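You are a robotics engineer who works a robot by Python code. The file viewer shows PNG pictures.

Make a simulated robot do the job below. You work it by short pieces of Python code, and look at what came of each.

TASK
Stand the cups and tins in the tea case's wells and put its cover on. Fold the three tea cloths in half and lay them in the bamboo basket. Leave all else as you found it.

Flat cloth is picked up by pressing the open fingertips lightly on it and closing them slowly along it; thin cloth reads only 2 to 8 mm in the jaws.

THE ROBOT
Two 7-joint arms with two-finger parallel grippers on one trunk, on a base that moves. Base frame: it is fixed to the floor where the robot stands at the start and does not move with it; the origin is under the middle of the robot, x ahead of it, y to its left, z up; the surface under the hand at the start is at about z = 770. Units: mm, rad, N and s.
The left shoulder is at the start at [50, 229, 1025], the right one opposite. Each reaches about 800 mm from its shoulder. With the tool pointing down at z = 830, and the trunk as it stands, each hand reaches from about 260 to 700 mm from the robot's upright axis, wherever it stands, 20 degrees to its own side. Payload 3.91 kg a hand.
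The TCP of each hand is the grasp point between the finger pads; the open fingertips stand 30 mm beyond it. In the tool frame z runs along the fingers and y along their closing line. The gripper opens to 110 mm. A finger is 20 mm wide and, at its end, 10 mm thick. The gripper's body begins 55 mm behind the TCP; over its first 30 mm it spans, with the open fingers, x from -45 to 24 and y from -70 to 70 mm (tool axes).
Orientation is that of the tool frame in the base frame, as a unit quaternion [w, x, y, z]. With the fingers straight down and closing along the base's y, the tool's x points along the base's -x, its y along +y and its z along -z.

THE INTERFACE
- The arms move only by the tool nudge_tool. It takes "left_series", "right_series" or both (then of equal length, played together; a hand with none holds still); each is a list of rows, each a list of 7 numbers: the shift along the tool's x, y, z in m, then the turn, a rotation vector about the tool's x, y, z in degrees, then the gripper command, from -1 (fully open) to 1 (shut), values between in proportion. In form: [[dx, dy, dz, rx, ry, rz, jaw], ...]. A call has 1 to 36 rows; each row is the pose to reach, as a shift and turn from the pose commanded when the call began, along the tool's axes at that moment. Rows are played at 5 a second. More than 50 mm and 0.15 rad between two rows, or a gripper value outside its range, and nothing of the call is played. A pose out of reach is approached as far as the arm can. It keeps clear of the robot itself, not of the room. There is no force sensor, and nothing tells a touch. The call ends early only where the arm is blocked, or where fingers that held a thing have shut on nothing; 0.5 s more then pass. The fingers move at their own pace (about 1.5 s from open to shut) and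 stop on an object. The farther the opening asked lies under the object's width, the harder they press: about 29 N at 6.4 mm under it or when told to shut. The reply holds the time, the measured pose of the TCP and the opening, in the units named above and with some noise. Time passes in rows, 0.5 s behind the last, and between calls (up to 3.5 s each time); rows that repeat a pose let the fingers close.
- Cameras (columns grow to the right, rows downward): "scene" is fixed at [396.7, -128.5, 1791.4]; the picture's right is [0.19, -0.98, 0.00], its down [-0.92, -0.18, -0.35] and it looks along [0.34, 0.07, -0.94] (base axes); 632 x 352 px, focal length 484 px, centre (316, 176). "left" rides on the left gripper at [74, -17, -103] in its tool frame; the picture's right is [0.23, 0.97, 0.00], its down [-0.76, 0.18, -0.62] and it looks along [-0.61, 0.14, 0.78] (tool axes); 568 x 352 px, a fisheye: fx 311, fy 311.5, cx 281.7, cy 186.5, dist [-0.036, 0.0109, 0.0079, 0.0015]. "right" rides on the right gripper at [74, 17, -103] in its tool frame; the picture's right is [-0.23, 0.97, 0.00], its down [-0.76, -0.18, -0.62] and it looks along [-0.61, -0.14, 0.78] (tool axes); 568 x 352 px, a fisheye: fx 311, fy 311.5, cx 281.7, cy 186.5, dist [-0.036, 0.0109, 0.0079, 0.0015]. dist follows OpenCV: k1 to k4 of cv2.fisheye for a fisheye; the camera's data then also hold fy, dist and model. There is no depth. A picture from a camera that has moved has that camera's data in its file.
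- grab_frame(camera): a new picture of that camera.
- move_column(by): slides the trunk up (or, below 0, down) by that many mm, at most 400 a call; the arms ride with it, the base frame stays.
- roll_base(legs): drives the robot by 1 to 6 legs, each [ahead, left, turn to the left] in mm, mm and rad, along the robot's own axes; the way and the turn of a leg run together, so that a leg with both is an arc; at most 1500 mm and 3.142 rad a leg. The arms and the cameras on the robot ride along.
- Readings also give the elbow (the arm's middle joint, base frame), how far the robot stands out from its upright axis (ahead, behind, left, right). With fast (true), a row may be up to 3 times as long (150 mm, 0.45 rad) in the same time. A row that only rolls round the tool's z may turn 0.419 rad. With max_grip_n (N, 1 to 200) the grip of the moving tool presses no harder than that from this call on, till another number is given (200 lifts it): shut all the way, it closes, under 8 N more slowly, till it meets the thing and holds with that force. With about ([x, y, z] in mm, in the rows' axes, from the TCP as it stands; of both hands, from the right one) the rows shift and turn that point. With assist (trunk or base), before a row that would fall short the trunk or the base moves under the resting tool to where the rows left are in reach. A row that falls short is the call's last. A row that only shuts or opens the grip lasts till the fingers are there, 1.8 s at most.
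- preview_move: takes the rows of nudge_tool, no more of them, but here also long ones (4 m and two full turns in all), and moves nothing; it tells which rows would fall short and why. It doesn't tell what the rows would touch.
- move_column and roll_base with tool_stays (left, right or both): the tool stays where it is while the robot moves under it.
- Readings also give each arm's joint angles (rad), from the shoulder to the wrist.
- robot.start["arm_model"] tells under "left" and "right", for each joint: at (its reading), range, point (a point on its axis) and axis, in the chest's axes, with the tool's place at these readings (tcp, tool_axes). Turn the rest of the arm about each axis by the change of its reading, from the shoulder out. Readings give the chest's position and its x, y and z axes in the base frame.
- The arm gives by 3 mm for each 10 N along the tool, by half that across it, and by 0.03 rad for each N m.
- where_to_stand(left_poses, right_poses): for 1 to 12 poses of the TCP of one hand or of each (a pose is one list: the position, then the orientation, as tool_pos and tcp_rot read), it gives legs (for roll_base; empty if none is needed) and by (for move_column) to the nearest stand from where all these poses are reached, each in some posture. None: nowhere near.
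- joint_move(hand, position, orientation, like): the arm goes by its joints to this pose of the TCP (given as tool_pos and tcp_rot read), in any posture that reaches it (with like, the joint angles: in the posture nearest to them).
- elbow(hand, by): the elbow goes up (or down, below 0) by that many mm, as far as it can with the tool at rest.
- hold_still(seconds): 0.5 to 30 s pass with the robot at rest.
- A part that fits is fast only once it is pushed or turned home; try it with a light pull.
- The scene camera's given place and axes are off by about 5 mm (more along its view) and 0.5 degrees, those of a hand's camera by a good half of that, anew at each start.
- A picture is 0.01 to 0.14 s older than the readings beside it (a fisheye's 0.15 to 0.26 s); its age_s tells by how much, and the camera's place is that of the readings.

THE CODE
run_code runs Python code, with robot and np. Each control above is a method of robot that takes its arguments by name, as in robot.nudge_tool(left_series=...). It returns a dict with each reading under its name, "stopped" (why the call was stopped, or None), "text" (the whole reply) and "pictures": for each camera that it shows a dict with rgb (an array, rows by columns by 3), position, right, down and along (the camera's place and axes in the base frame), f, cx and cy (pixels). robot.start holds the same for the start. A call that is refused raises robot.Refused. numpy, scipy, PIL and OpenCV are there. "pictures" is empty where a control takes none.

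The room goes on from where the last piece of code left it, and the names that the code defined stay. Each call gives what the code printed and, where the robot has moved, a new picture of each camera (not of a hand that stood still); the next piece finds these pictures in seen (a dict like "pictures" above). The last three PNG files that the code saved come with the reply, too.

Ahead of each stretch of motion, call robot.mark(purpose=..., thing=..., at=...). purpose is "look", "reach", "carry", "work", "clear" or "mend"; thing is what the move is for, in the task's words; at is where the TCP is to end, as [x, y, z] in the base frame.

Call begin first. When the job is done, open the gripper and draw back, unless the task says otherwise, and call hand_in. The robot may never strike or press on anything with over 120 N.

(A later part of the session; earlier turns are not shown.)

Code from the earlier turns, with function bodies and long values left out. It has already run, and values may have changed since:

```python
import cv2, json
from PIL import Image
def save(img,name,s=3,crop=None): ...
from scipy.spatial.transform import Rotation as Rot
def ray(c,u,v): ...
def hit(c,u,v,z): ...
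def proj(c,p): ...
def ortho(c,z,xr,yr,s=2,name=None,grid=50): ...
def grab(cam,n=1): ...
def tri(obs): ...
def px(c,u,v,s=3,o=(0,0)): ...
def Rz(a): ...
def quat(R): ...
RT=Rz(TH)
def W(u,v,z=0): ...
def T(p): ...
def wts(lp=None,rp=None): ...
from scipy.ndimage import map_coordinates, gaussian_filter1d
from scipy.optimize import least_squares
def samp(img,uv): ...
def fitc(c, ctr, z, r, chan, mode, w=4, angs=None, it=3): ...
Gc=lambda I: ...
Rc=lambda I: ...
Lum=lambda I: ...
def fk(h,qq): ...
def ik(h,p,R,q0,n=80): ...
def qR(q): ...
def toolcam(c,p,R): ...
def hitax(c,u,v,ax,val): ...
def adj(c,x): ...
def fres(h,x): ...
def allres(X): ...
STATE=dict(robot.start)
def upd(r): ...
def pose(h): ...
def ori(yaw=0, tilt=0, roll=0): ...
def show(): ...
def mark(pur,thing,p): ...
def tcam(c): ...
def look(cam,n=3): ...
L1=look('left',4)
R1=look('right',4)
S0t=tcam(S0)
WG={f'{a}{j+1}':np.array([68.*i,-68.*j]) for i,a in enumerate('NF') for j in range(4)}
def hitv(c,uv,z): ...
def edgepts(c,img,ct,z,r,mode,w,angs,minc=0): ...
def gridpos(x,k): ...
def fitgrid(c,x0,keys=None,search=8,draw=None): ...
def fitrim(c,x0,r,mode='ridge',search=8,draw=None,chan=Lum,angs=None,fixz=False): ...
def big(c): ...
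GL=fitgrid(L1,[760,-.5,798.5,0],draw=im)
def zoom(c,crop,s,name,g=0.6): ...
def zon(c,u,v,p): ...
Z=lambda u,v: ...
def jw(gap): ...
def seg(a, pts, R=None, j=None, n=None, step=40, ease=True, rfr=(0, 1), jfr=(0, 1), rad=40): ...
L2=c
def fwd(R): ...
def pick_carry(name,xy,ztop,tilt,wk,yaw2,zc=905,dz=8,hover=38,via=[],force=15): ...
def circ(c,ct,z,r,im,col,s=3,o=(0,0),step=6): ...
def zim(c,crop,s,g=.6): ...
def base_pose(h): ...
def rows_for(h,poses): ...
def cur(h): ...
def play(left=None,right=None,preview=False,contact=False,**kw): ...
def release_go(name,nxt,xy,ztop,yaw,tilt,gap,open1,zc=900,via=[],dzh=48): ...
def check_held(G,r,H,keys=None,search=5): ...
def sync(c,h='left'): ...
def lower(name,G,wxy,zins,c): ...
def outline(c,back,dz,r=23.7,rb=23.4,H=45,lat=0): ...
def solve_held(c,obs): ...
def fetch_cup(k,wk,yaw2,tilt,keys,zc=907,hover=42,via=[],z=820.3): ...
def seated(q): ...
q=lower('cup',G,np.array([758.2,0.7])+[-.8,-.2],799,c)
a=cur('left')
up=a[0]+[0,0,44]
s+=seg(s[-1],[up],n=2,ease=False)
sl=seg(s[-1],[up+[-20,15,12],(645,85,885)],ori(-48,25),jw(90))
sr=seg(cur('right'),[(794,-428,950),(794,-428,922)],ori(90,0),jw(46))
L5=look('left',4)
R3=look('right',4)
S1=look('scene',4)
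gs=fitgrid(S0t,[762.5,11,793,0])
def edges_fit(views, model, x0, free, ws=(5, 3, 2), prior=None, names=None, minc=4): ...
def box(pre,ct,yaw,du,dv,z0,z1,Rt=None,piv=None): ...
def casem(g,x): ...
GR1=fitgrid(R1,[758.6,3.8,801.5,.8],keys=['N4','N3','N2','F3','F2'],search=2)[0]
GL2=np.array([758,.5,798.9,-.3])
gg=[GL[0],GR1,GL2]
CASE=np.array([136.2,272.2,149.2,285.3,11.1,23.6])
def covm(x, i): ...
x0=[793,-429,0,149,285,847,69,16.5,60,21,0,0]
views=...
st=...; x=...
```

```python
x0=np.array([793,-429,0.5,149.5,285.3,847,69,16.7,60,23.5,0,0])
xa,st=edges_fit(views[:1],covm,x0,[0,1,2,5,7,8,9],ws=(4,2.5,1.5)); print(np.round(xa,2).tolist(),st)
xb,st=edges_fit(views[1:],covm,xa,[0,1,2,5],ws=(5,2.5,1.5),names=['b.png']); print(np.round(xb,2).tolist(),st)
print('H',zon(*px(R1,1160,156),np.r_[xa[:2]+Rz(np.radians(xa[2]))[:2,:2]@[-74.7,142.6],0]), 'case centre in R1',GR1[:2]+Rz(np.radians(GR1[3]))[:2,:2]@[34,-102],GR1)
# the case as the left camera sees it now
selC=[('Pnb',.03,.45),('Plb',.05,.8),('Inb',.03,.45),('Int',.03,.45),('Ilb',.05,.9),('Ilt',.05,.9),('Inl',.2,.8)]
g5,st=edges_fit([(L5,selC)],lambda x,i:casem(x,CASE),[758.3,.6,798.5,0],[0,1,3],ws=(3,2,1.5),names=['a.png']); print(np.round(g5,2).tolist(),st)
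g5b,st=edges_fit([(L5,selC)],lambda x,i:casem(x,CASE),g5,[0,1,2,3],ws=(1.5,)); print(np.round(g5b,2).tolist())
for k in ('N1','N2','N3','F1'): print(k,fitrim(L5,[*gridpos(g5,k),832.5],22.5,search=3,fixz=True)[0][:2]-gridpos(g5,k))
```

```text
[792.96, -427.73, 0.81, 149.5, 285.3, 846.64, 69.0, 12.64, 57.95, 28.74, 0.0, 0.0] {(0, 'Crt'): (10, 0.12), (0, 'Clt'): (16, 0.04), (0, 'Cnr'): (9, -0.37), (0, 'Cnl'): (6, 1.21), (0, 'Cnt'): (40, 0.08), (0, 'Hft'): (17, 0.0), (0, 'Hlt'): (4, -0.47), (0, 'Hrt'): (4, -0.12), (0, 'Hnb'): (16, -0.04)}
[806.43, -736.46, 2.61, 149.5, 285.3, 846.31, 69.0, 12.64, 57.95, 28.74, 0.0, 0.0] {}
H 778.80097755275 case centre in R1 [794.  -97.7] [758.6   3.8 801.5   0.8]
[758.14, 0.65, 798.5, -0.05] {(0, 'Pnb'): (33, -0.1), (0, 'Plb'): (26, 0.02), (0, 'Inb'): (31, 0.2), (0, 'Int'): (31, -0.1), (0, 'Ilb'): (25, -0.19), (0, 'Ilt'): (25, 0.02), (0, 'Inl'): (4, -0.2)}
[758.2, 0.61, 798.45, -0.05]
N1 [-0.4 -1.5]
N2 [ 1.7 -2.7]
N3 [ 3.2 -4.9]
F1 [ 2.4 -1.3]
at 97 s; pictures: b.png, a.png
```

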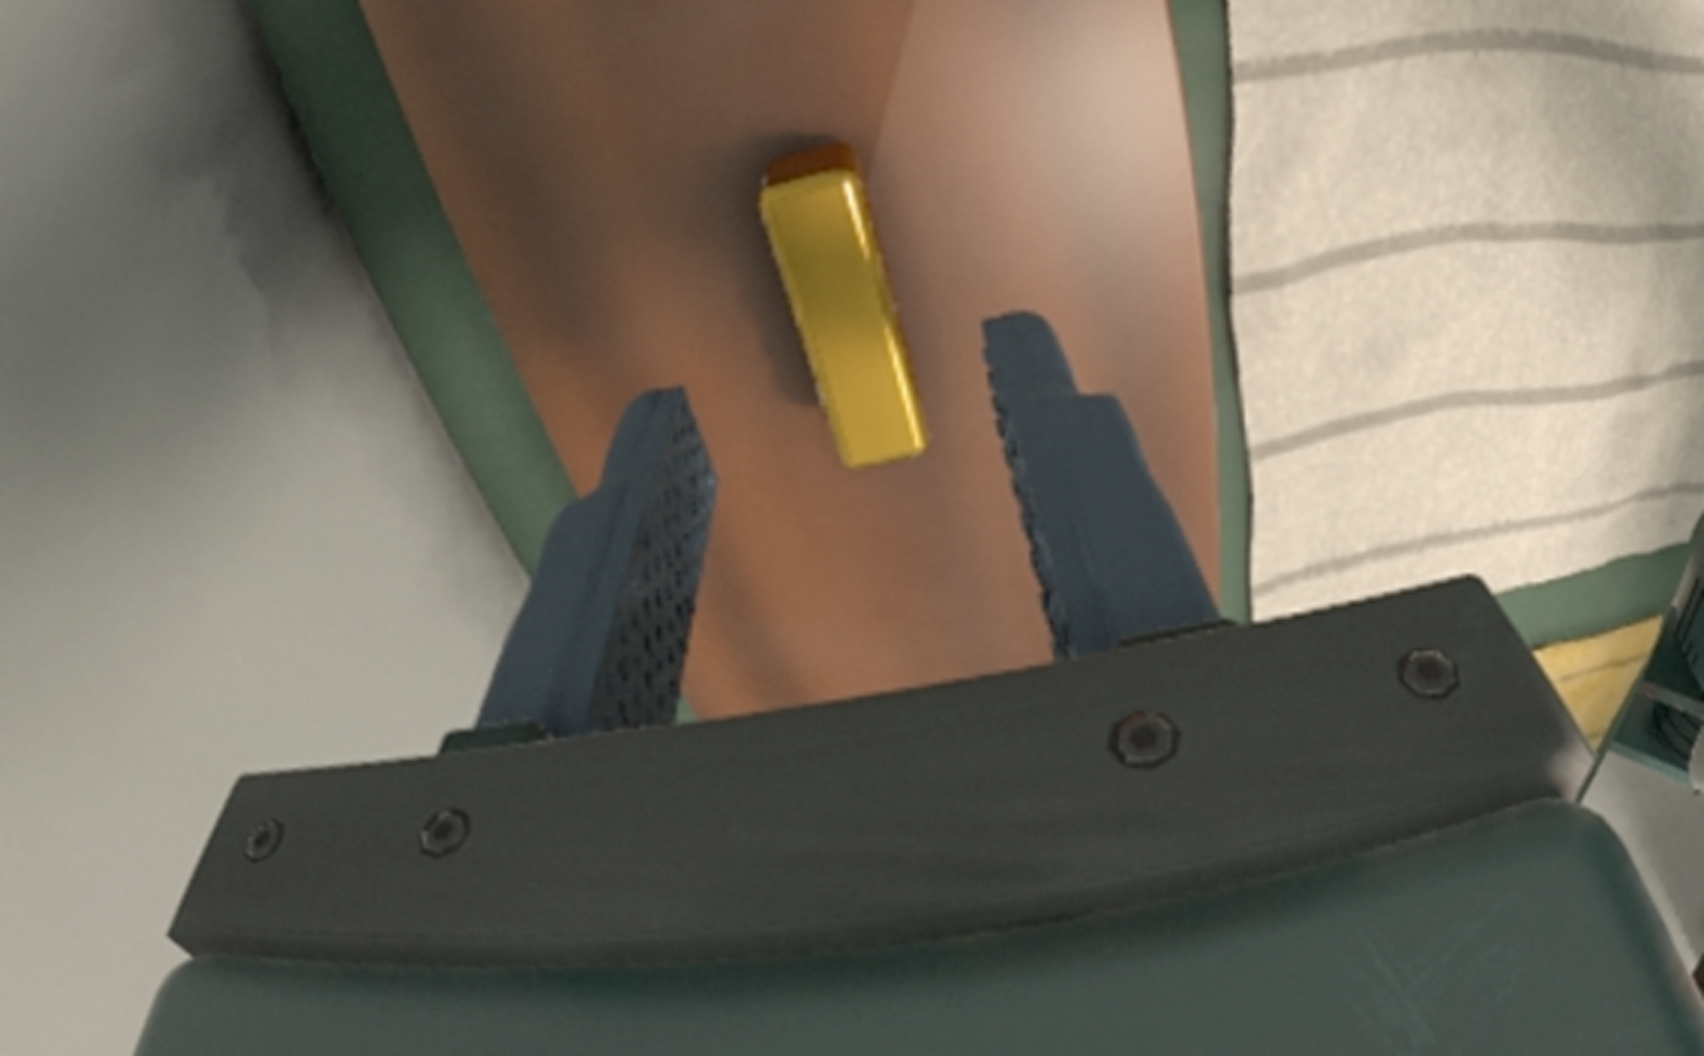

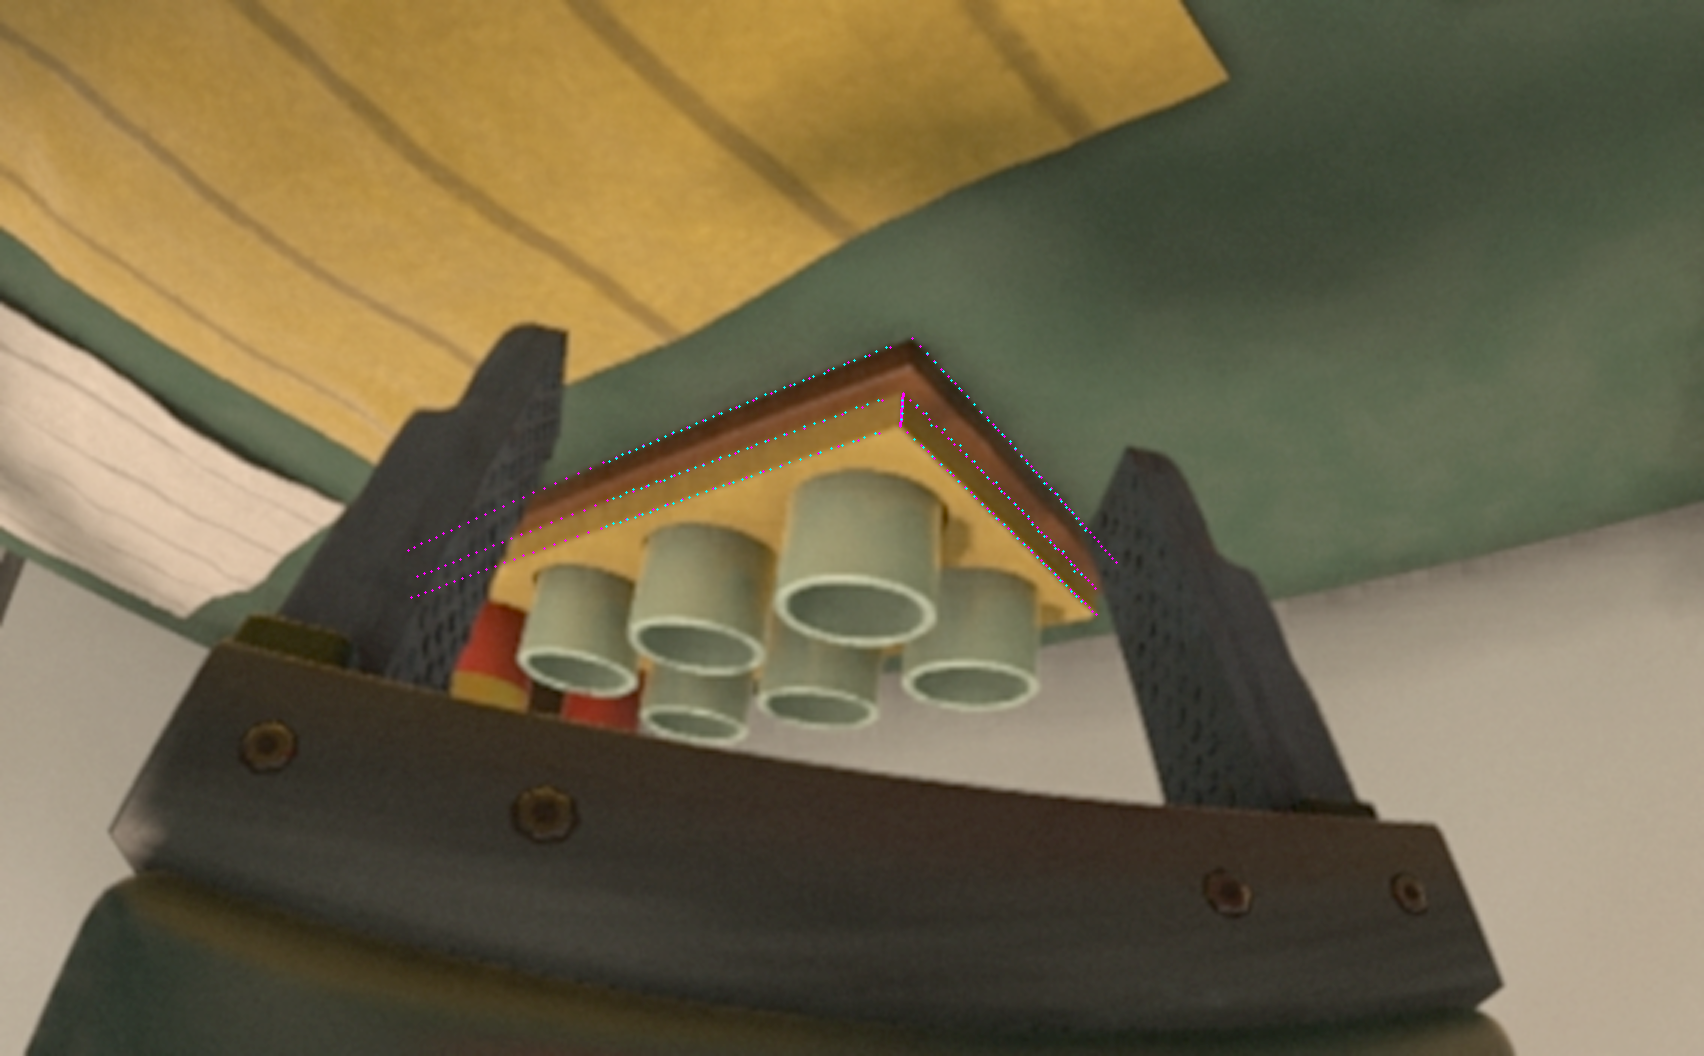

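```python
x0=np.array([793.5,-427.7,0.5,149.5,285.3,846.6,68,16.7,59,23.5,0,0])
xb,st=edges_fit(views[1:],covm,x0,[0,1,2,5,7,9],ws=(6,2.5,1.5),names=['b.png']); print(np.round(xb,2).tolist(),st); print(R3['tp'])
```

```text
[792.35, -431.68, 2.32, 149.5, 285.3, 846.12, 68.0, 15.92, 59.0, 26.26, 0.0, 0.0] {(0, 'Cnt'): (35, 0.07), (0, 'Cft'): (37, -0.01), (0, 'Hft'): (26, -0.02), (0, 'Hnt'): (23, -0.03), (0, 'Hlt'): (5, -0.01), (0, 'Hrb'): (3, 0.07)}
[ 793.4 -428.1  921.8]
at 97 s; pictures: b.png
```

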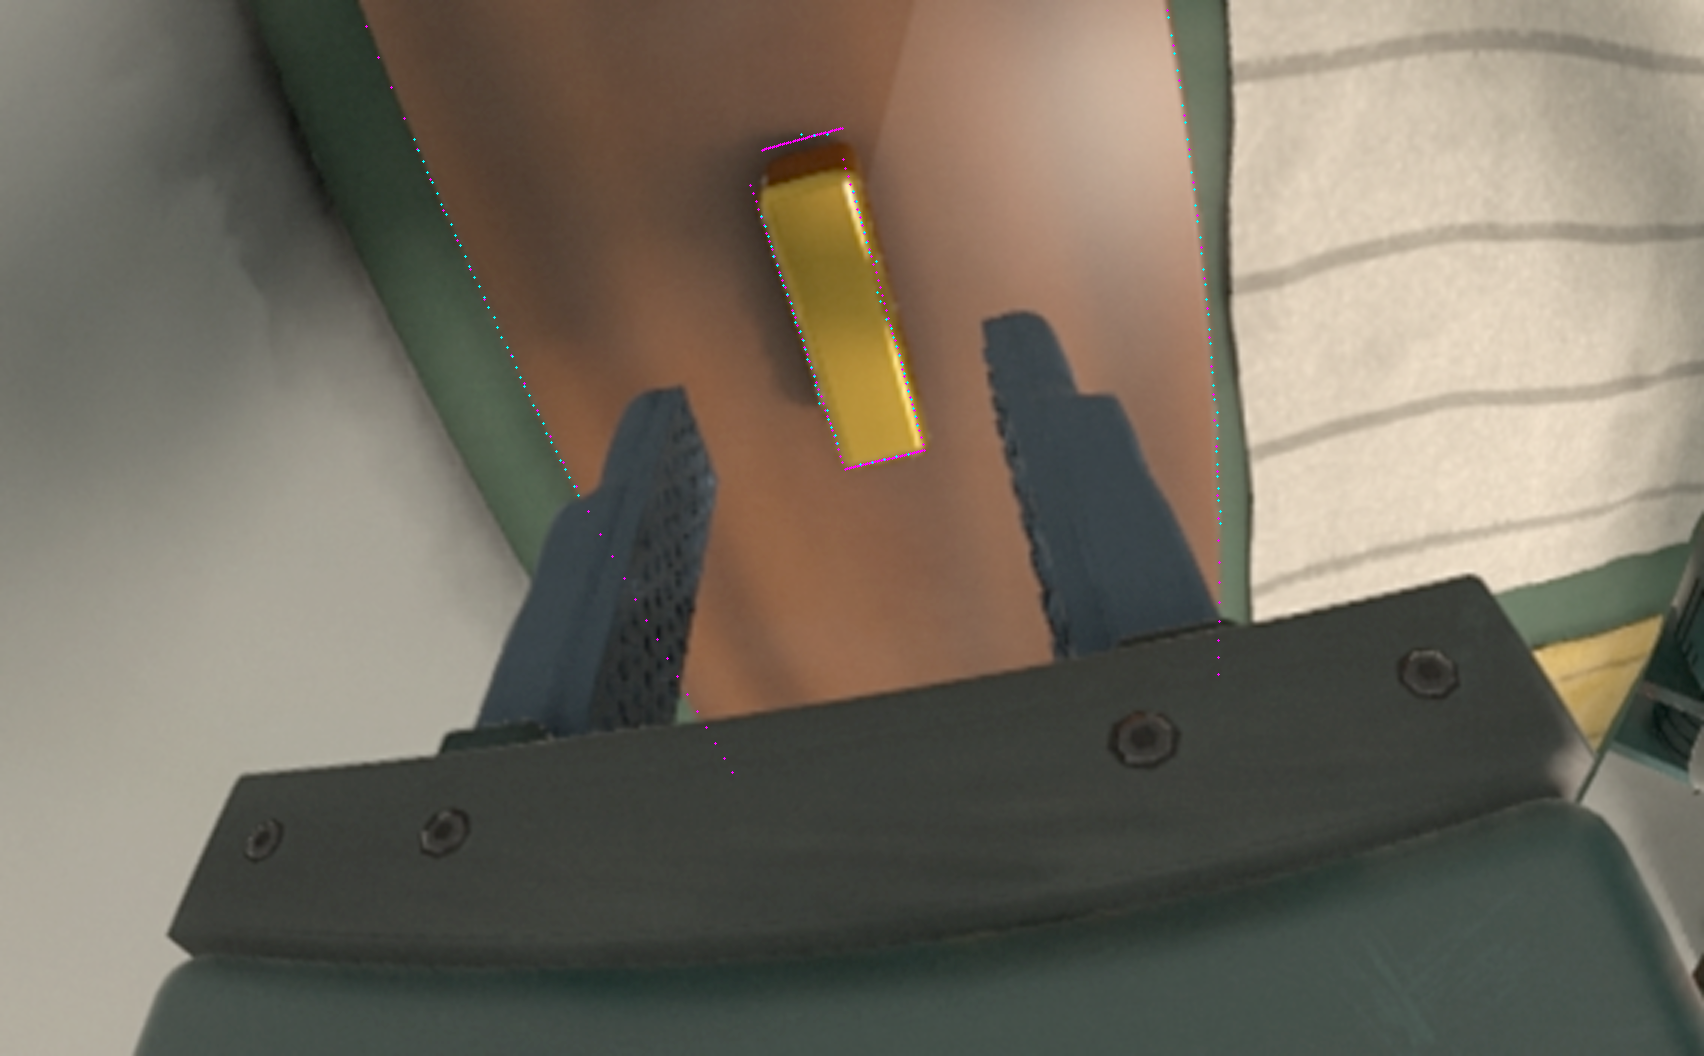

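```python
ortho(R3,846,(690,900),(-540,-270),5,'a.png',grid=10); ortho(R3,869,(760,830),(-480,-380),12,'b.png',grid=10)
print(R3['tR'].round(4).tolist()); print(pose('right')[1].round(4).tolist())
```

```text
[[0.0036, -1.0, -0.0054], [-1.0, -0.0035, -0.0005], [0.0005, 0.0054, -1.0]]
[[0.0052, -1.0, -0.0056], [-1.0, -0.0052, -0.0007], [0.0006, 0.0056, -1.0]]
at 97 s; pictures: a.png, b.png
```

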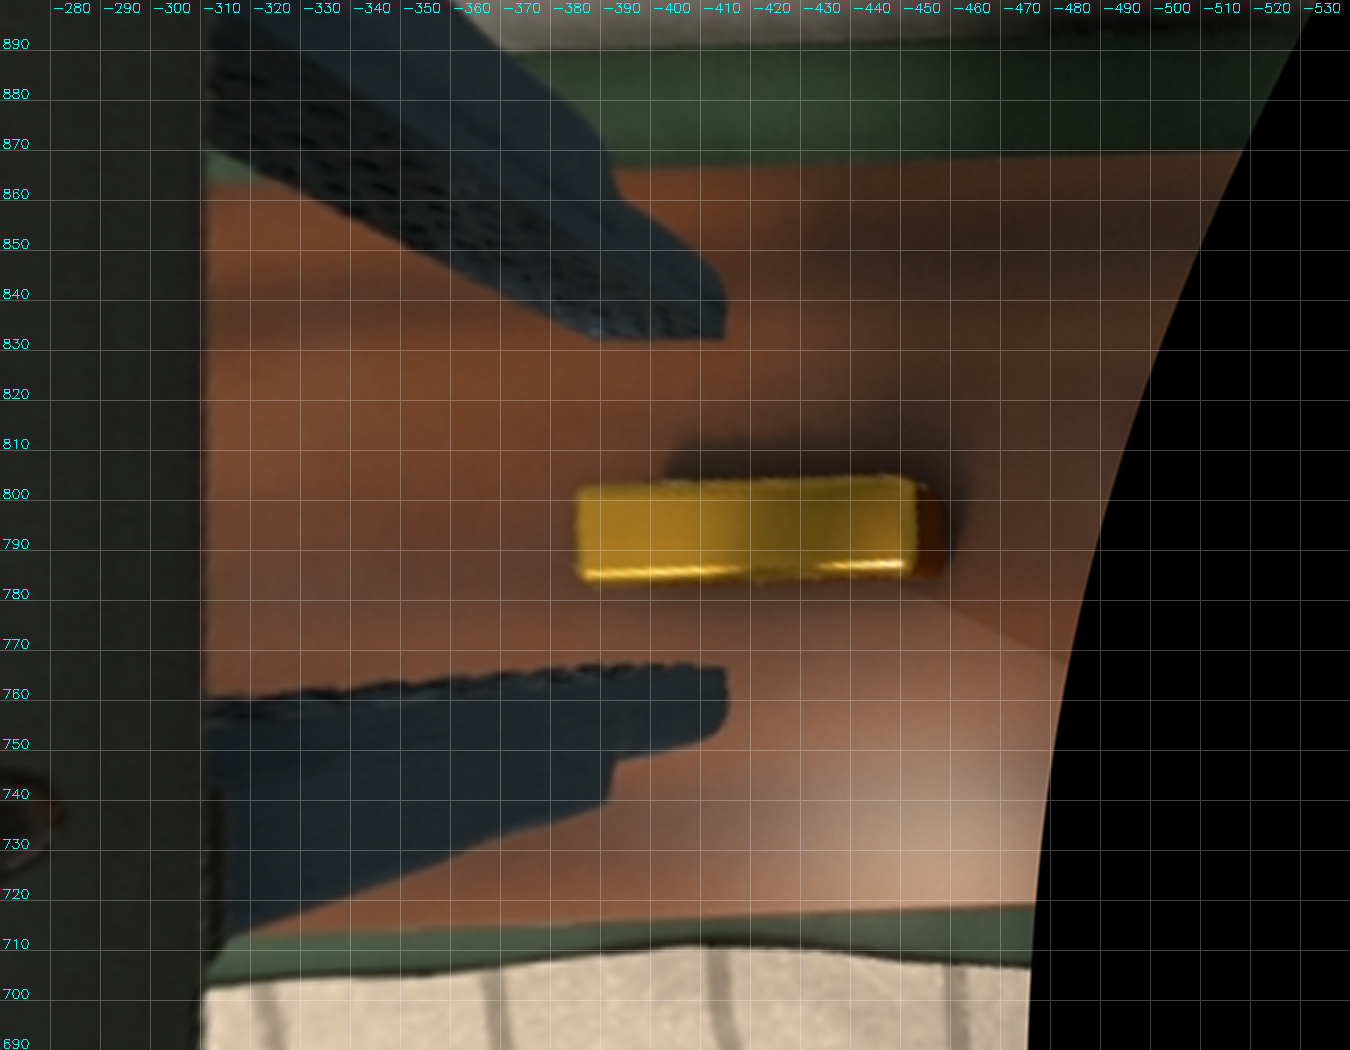

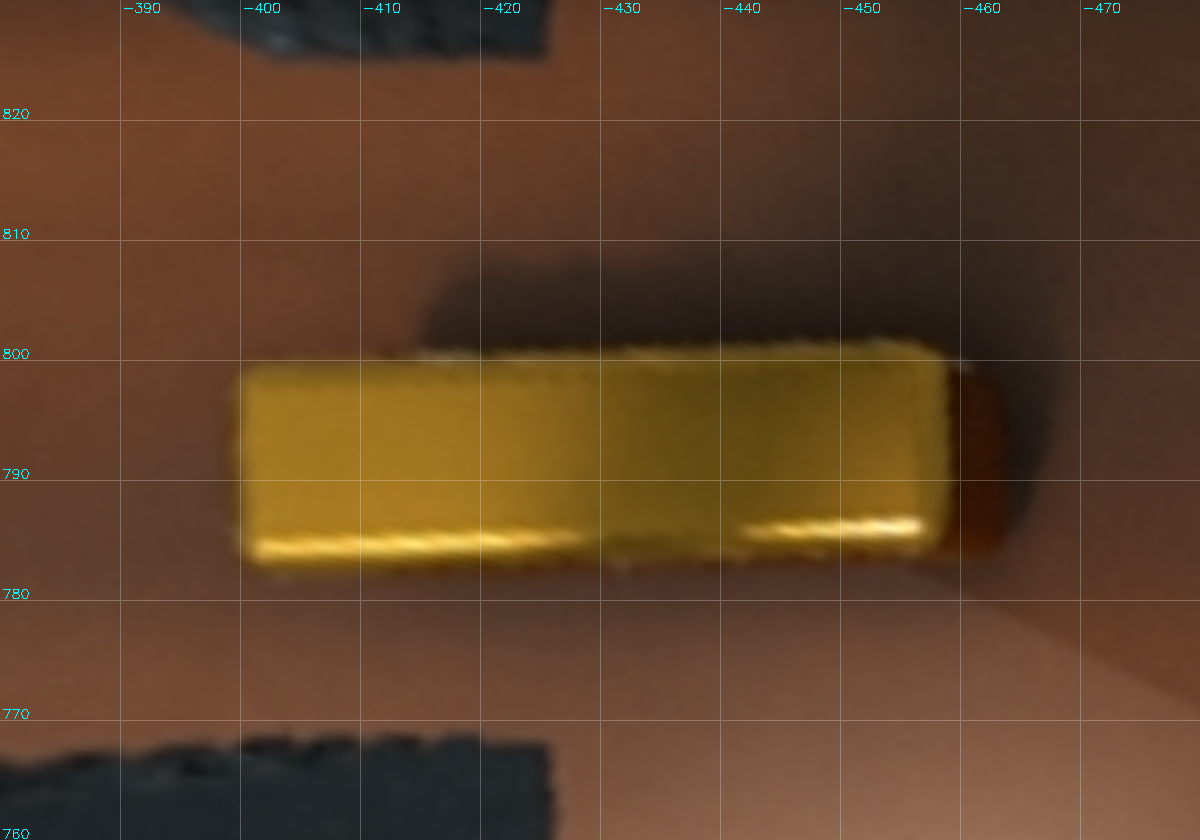

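```python
sync(R3,'right'); Rc_=ori(92,0); g=np.array([792.2,-429.8,879.5])
s=seg(cur('right'),[g+[0,0,20],g],Rc_,n=3)+[(g,Rc_,1.)]
w=np.array([794.,-99.5,879.5+80])
s2=seg(s[-1],[g+[0,0,92],w+[0,0,12],w],ori(91.5,0),step=34,rad=25)
print(play(right=s+s2,preview=True))
mark('reach','cover',g); play(right=s,max_grip_n=45); GC=pose('right')
if 12<STATE['right_finger_gap']<19:
    mark('carry','cover',w); play(right=s2)
    L6=look('left',4); S2=look('scene',4); R4=look('right',3); save(L6['rgb'],'a.png'); save(S2['rgb'],'c.png',5,(300,100,560,300))
```

```text
right hand would fall short: row 16, 17, 18, 19, 20 (row 16: joint 1, 2 at its end (1 is at the shoulder); short by 23.0 mm and 0.0 rad; another posture of the arm reaches the last pose; with assist the robot looks for a place from which the rows are in reach)
right rows 4 at [ 792.6 -430.1  879.6] err [ 0.4 -0.3  0.1] rot err 0.75 gap 17.9 elbow [ 497.6 -459.4 1123. ]
right rows 16 at [ 790.4 -190.7  970.8] err [ -3.6 -91.2  11.3] rot err 0.46 gap 17.5 elbow [ 562.1 -384.  1128.9]
at 101 s; pictures: scene, right, a.png, c.png
```

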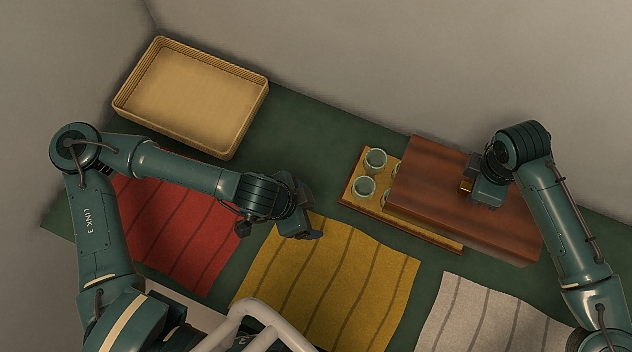

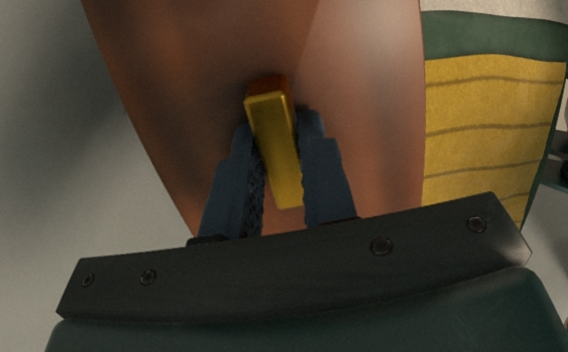

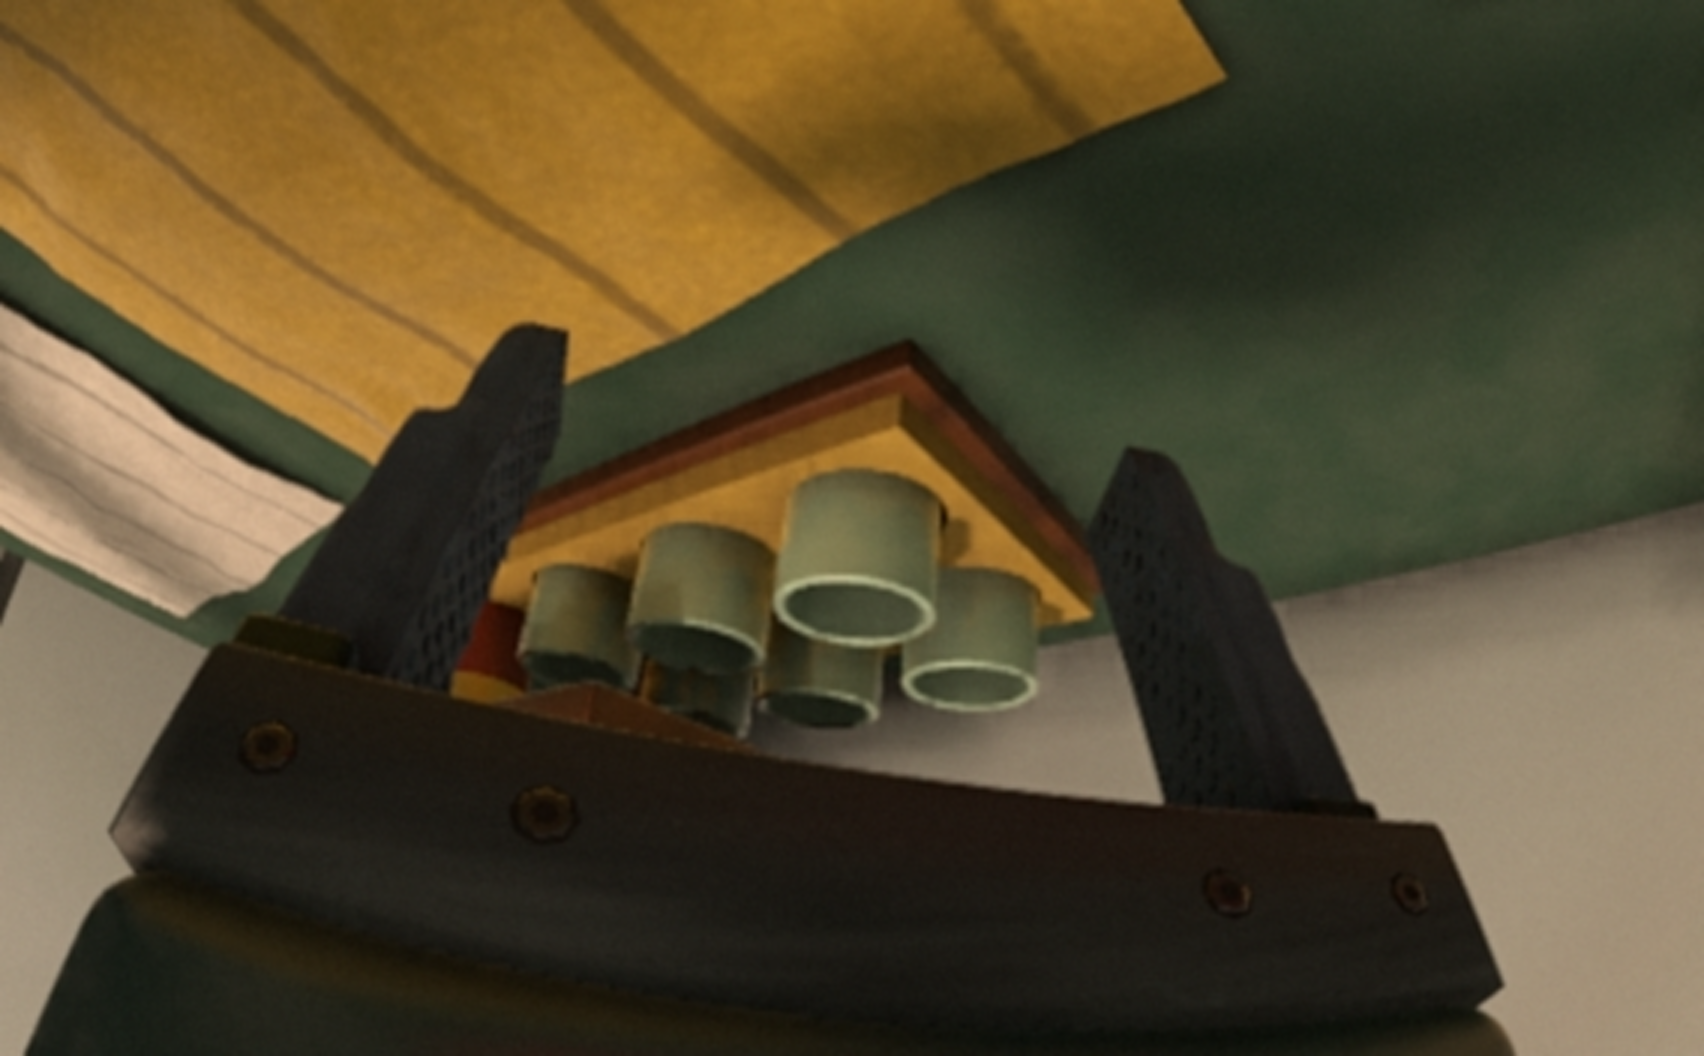

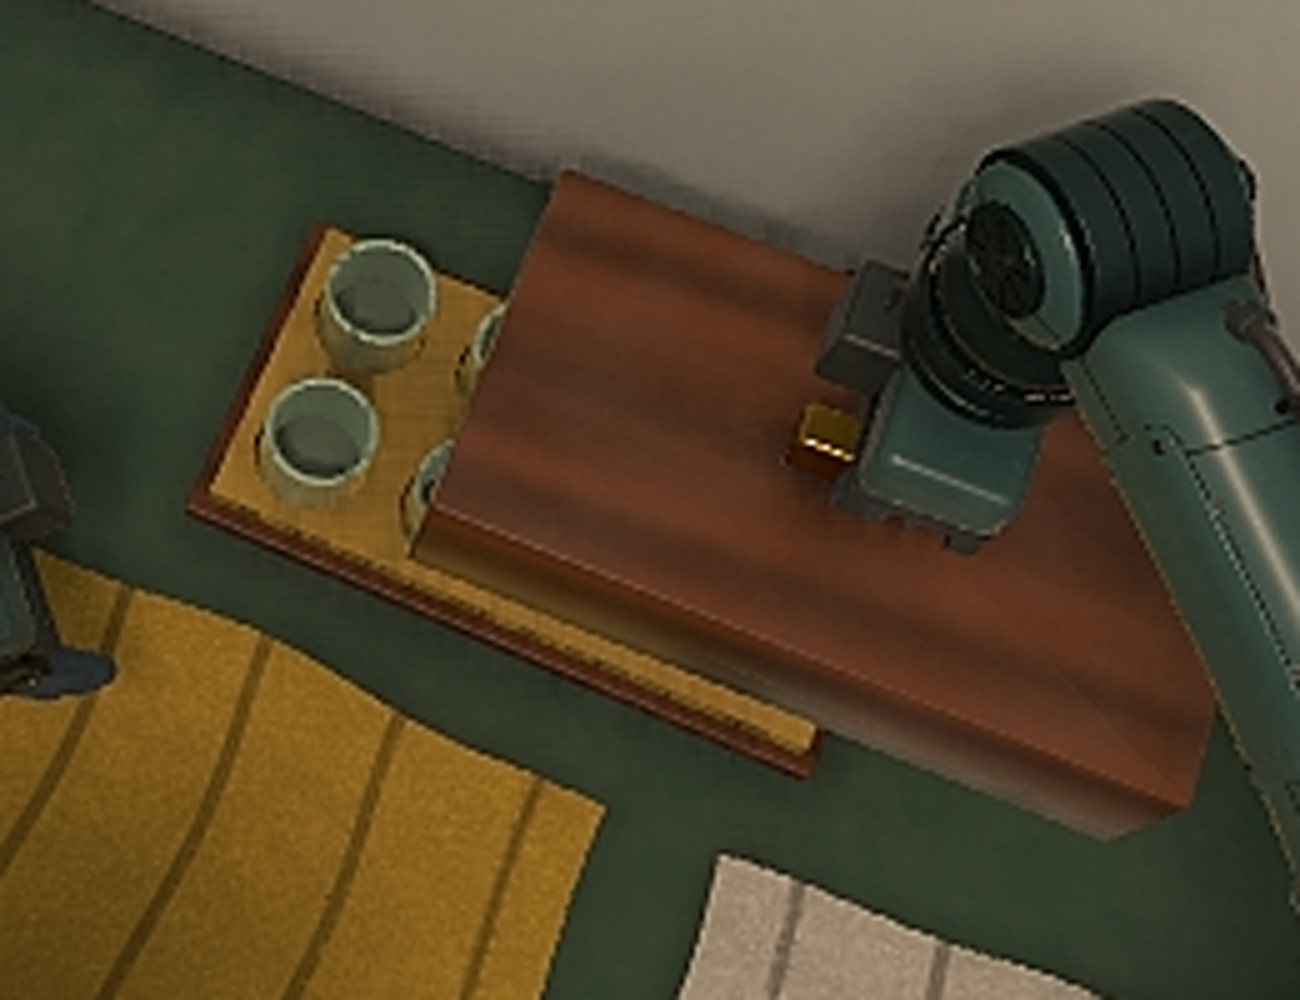

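```python
show()
Rr=pose('right')[1]; Rq=quat(RT@Rr)
for dv in (0,-10,-20,-30):
    a=cur('right'); p=a[0]+[4,dv,0]; s=seg(a,[p,p-[0,0,85]],n=6)
    print(dv,play(right=s,preview=True))
def covheld(x,i):
    Rt=Rot.from_rotvec(np.radians([x[4],x[5],0])).as_matrix()
    return box('C',x[:2],x[3],149.5,285.3,x[2],x[2]+68,Rt,np.r_[x[:2],x[2]])
xs,st=edges_fit([(S2,[('Cnt',.03,.97),('Clt',.05,.95),('Cft',.03,.3),('Cnr',.2,.8),('Crt',.03,.2)])],covheld,[793,-187,860.5,0,0,0],[0,1,3],ws=(4,2,1.5)); print('scene cover',np.round(xs,2).tolist(),st)
gs2,st=edges_fit([(S2,[('Pnb',.05,.95),('Plt',.05,.9),('Int',.05,.95),('Ilt',.05,.9)])],lambda x,i:casem(x,CASE),gs[0],[0,1,3],ws=(1.5,1.)); print('scene case',np.round(gs2,2).tolist(),st, gs2[:2]+Rz(np.radians(gs2[3]))[:2,:2]@[34,-102])
```

```text
left [644.8  85.1 884.6] yaw -47.9 z [0.286, -0.315, -0.905] gap 90.1 elbow [ 539.4  441.2 1043.7] q [1.65, 0.82, -1.53, 2.28, -1.74, 1.26, -2.47]
right [ 790.4 -190.7  970.8] yaw 91.9 z [0.003, 0.0, -1.0] gap 17.5 elbow [ 562.1 -384.  1128.9] q [-1.16, 2.56, 1.36, 1.37, 1.9, -1.66, -0.84]
base [259.9  -1.6] -0.2 chest z 1025.5 t 101.0
0 right hand would fall short: row 5, 6 (row 5: joint 1, 2 at its end (1 is at the shoulder); short by 9.0 mm and 0.0 rad; another posture of the arm reaches the last pose; with assist the robot looks for a place from which the rows are in reach)
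-10 every row is in reach
-20 every row is in reach
-30 every row is in reach
scene cover [791.78, -183.46, 860.5, 1.04, 0.0, 0.0] {(0, 'Cnt'): (40, 0.08), (0, 'Clt'): (19, -0.18), (0, 'Cft'): (12, -1.03), (0, 'Cnr'): (4, 0.91), (0, 'Crt'): (2, 1.12)}
scene case [764.59, 11.42, 792.55, -0.25] {(0, 'Pnb'): (40, -0.11), (0, 'Plt'): (11, -0.21), (0, 'Int'): (17, 0.72), (0, 'Ilt'): (16, -0.0)} [798.2 -90.7]
at 101 s; pictures: scene
```

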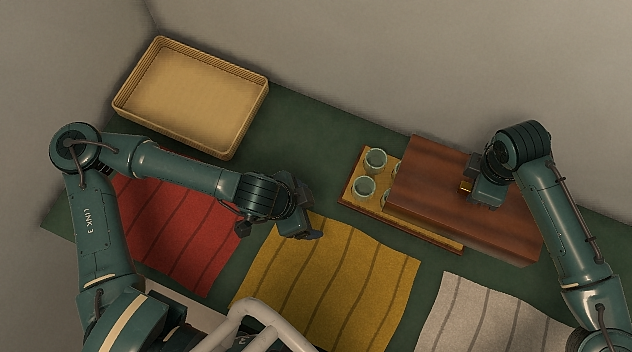

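```python
mark('carry','cover',(795,-98,965))
r=upd(robot.roll_base(legs=[[0,125,0]],tool_stays='both')); print(r['stopped']); show()
a=cur('right'); w=np.array([790.4+4.5,-190.7+92.6,879.5+78]); s=seg(a,[[*w[:2],970],w],ori(90.7,0),step=30,rad=20)
t=play(right=s+seg(s[-1],[w+[0,5,-70]]),preview=True); print(t)
if t=='every row is in reach':
    play(right=s)
    L6=look('left',4); S2=look('scene',4); R4=look('right',3); save(L6['rgb'],'a.png'); save(S2['rgb'],'c.png',5,(300,100,560,300))
```

```text
None
left [644.7  85.1 884.3] yaw -48.0 z [0.284, -0.314, -0.906] gap 90.1 elbow [ 609.3  445.2 1049.9] q [1.65, 0.37, -1.54, 2.06, -1.82, 1.31, -2.24]
right [ 789.8 -190.   970.9] yaw 92.0 z [0.002, -0.001, -1.0] gap 17.5 elbow [ 519.8 -316.7 1116.8] q [-1.13, 2.33, 1.31, 1.34, 1.84, -1.7, -1.1]
base [264.2 124.3] 0.2 chest z 1025.2 t 104.4
every row is in reach
right rows 5 at [794.4 -97.5 957.1] err [-0.5  0.6 -0.4] rot err 0.11 gap 17.5 elbow [ 546.5 -267.6 1150. ]
at 106 s; pictures: scene, right, a.png, c.png
```

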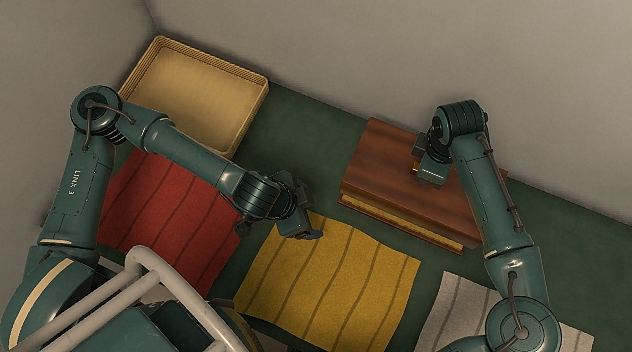

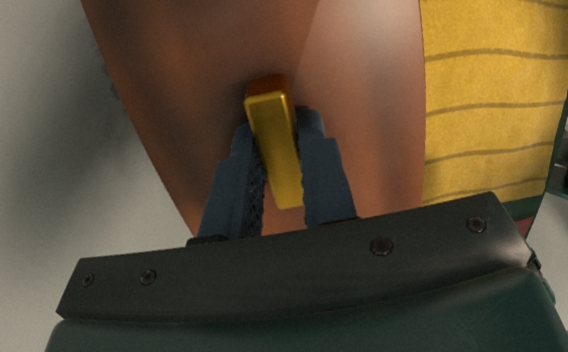

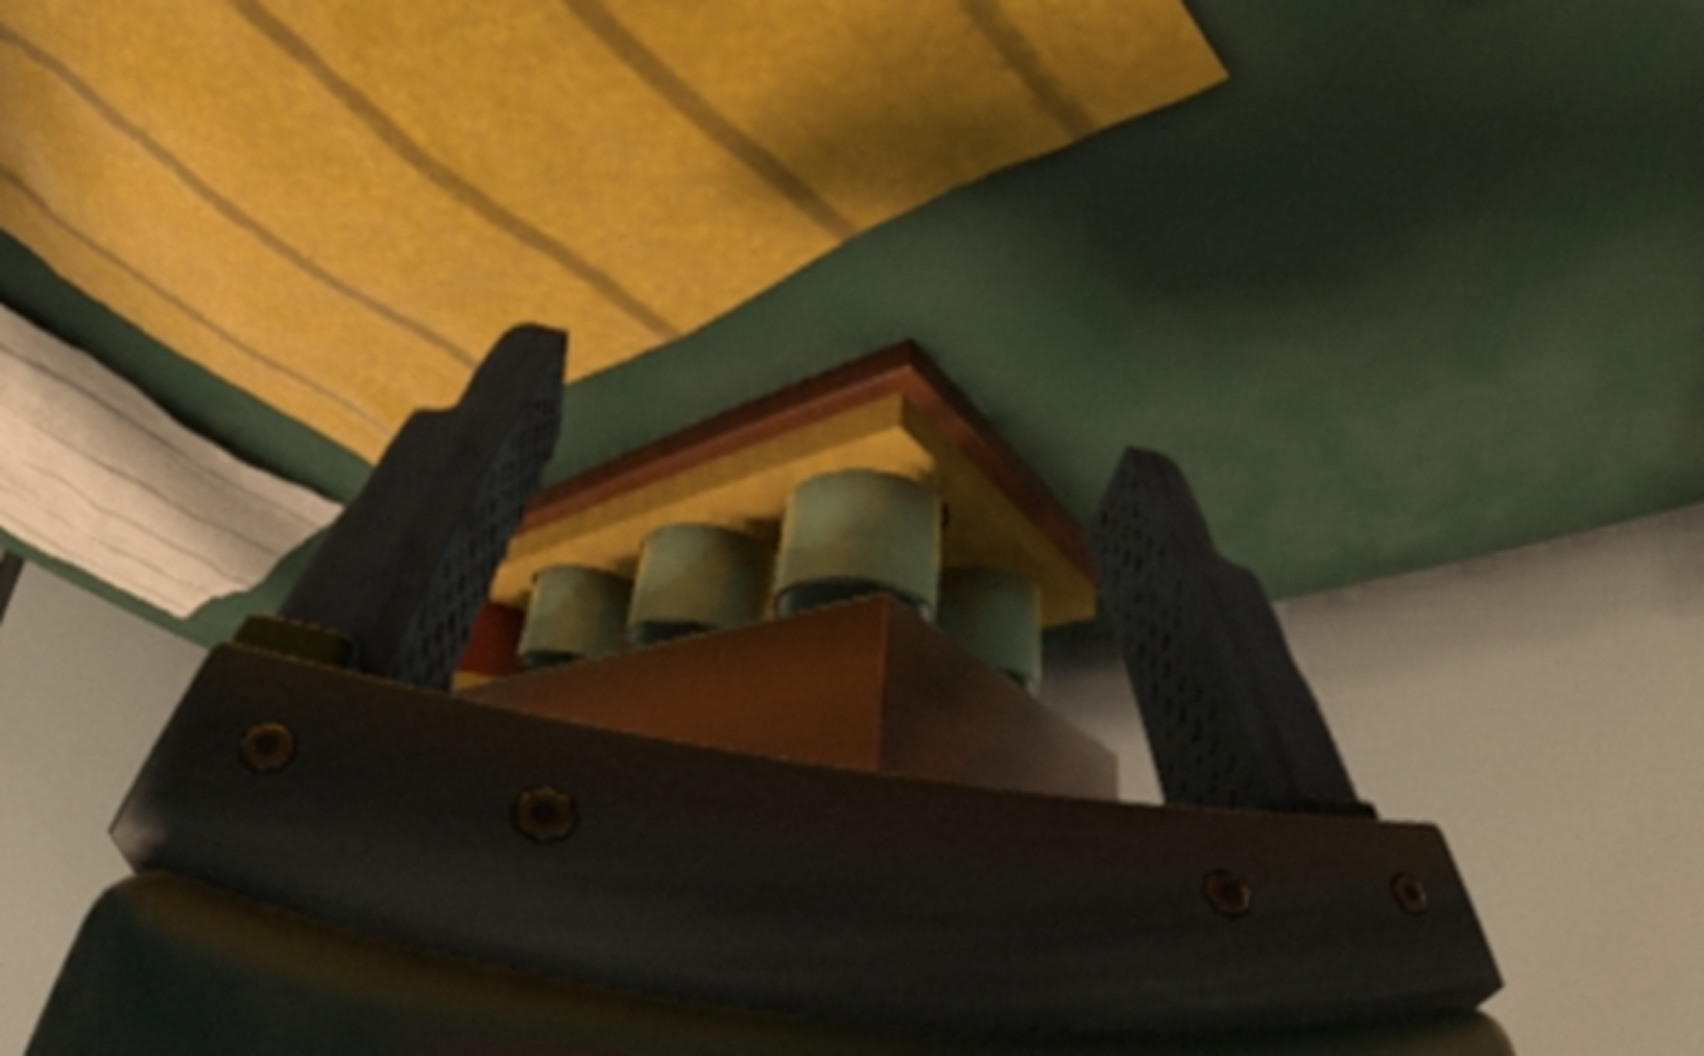

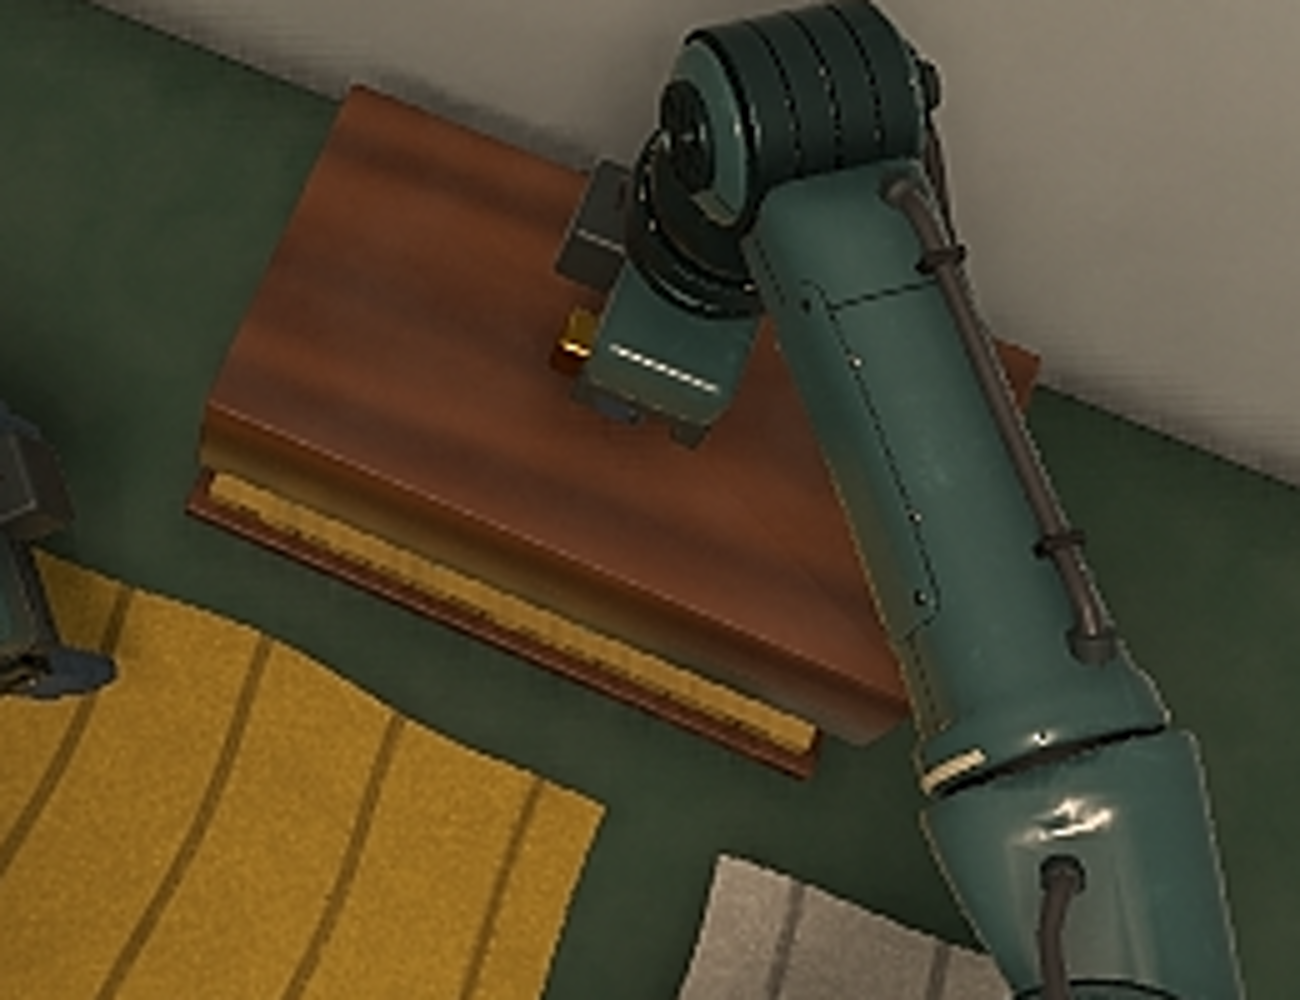

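```python
def incase(c,g):
    # camera in the case's frame: origin at the middle of the insert's top
    Rm=Rz(np.radians(g[3])); o=np.r_[g[:2]+Rm[:2,:2]@[34,-102],g[2]]; d=dict(c); d['position']=Rm.T@(c['position']-o)
    for k in ('right','down','along'): d[k]=Rm.T@c[k]
    return d
def cover_pose(Lc,Sc,x0,selL,selS,selCase=selC,ws=(4,2,1.5)):
    g,st=edges_fit([(Lc,selCase)],lambda x,i:casem(x,CASE),g5,[0,1,3],ws=(2.5,1.5)); print('case',np.round(g,2).tolist())
    a=incase(Lc,g); b=incase(Sc,gs[0])
    x,st=edges_fit([(a,selL),(b,selS)],covheld,x0,[0,1,2,3,4,5],ws=ws,names=['a.png','b.png']); print('cover',np.round(x,2).tolist(),st)
    x2,st=edges_fit([(a,selL)],covheld,x,[0,1,2,3],ws=(1.5,)); print('left only',np.round(x2,2).tolist())
    return x
selL=[('Cnb',.03,.6),('Clb',.05,.95),('Cnl',.05,.55),('Cfl',.05,.25)]
selS=[('Cnt',.03,.95),('Clt',.05,.95),('Cft',.03,.28),('Cnb',.05,.9),('Crt',.86,.97)]
xc=cover_pose(L6,S2,[0,0,54,0,0,0],selL,selS)
```

```text
case [756.8, 0.83, 798.5, -0.07]
cover [-0.57, -0.37, 54.07, -0.19, 0.08, 0.22] {(0, 'Cnb'): (36, 0.05), (0, 'Clb'): (25, 0.04), (0, 'Cnl'): (15, -0.08), (0, 'Cfl'): (4, -0.04), (1, 'Cnt'): (40, -0.03), (1, 'Clt'): (20, 0.16), (1, 'Cft'): (10, -1.17), (1, 'Cnb'): (40, 0.21), (1, 'Crt'): (2, 0.14)}
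left only [-1.71, 0.15, 54.56, -0.32, 0.08, 0.22]
at 106 s; pictures: a.png, b.png
```

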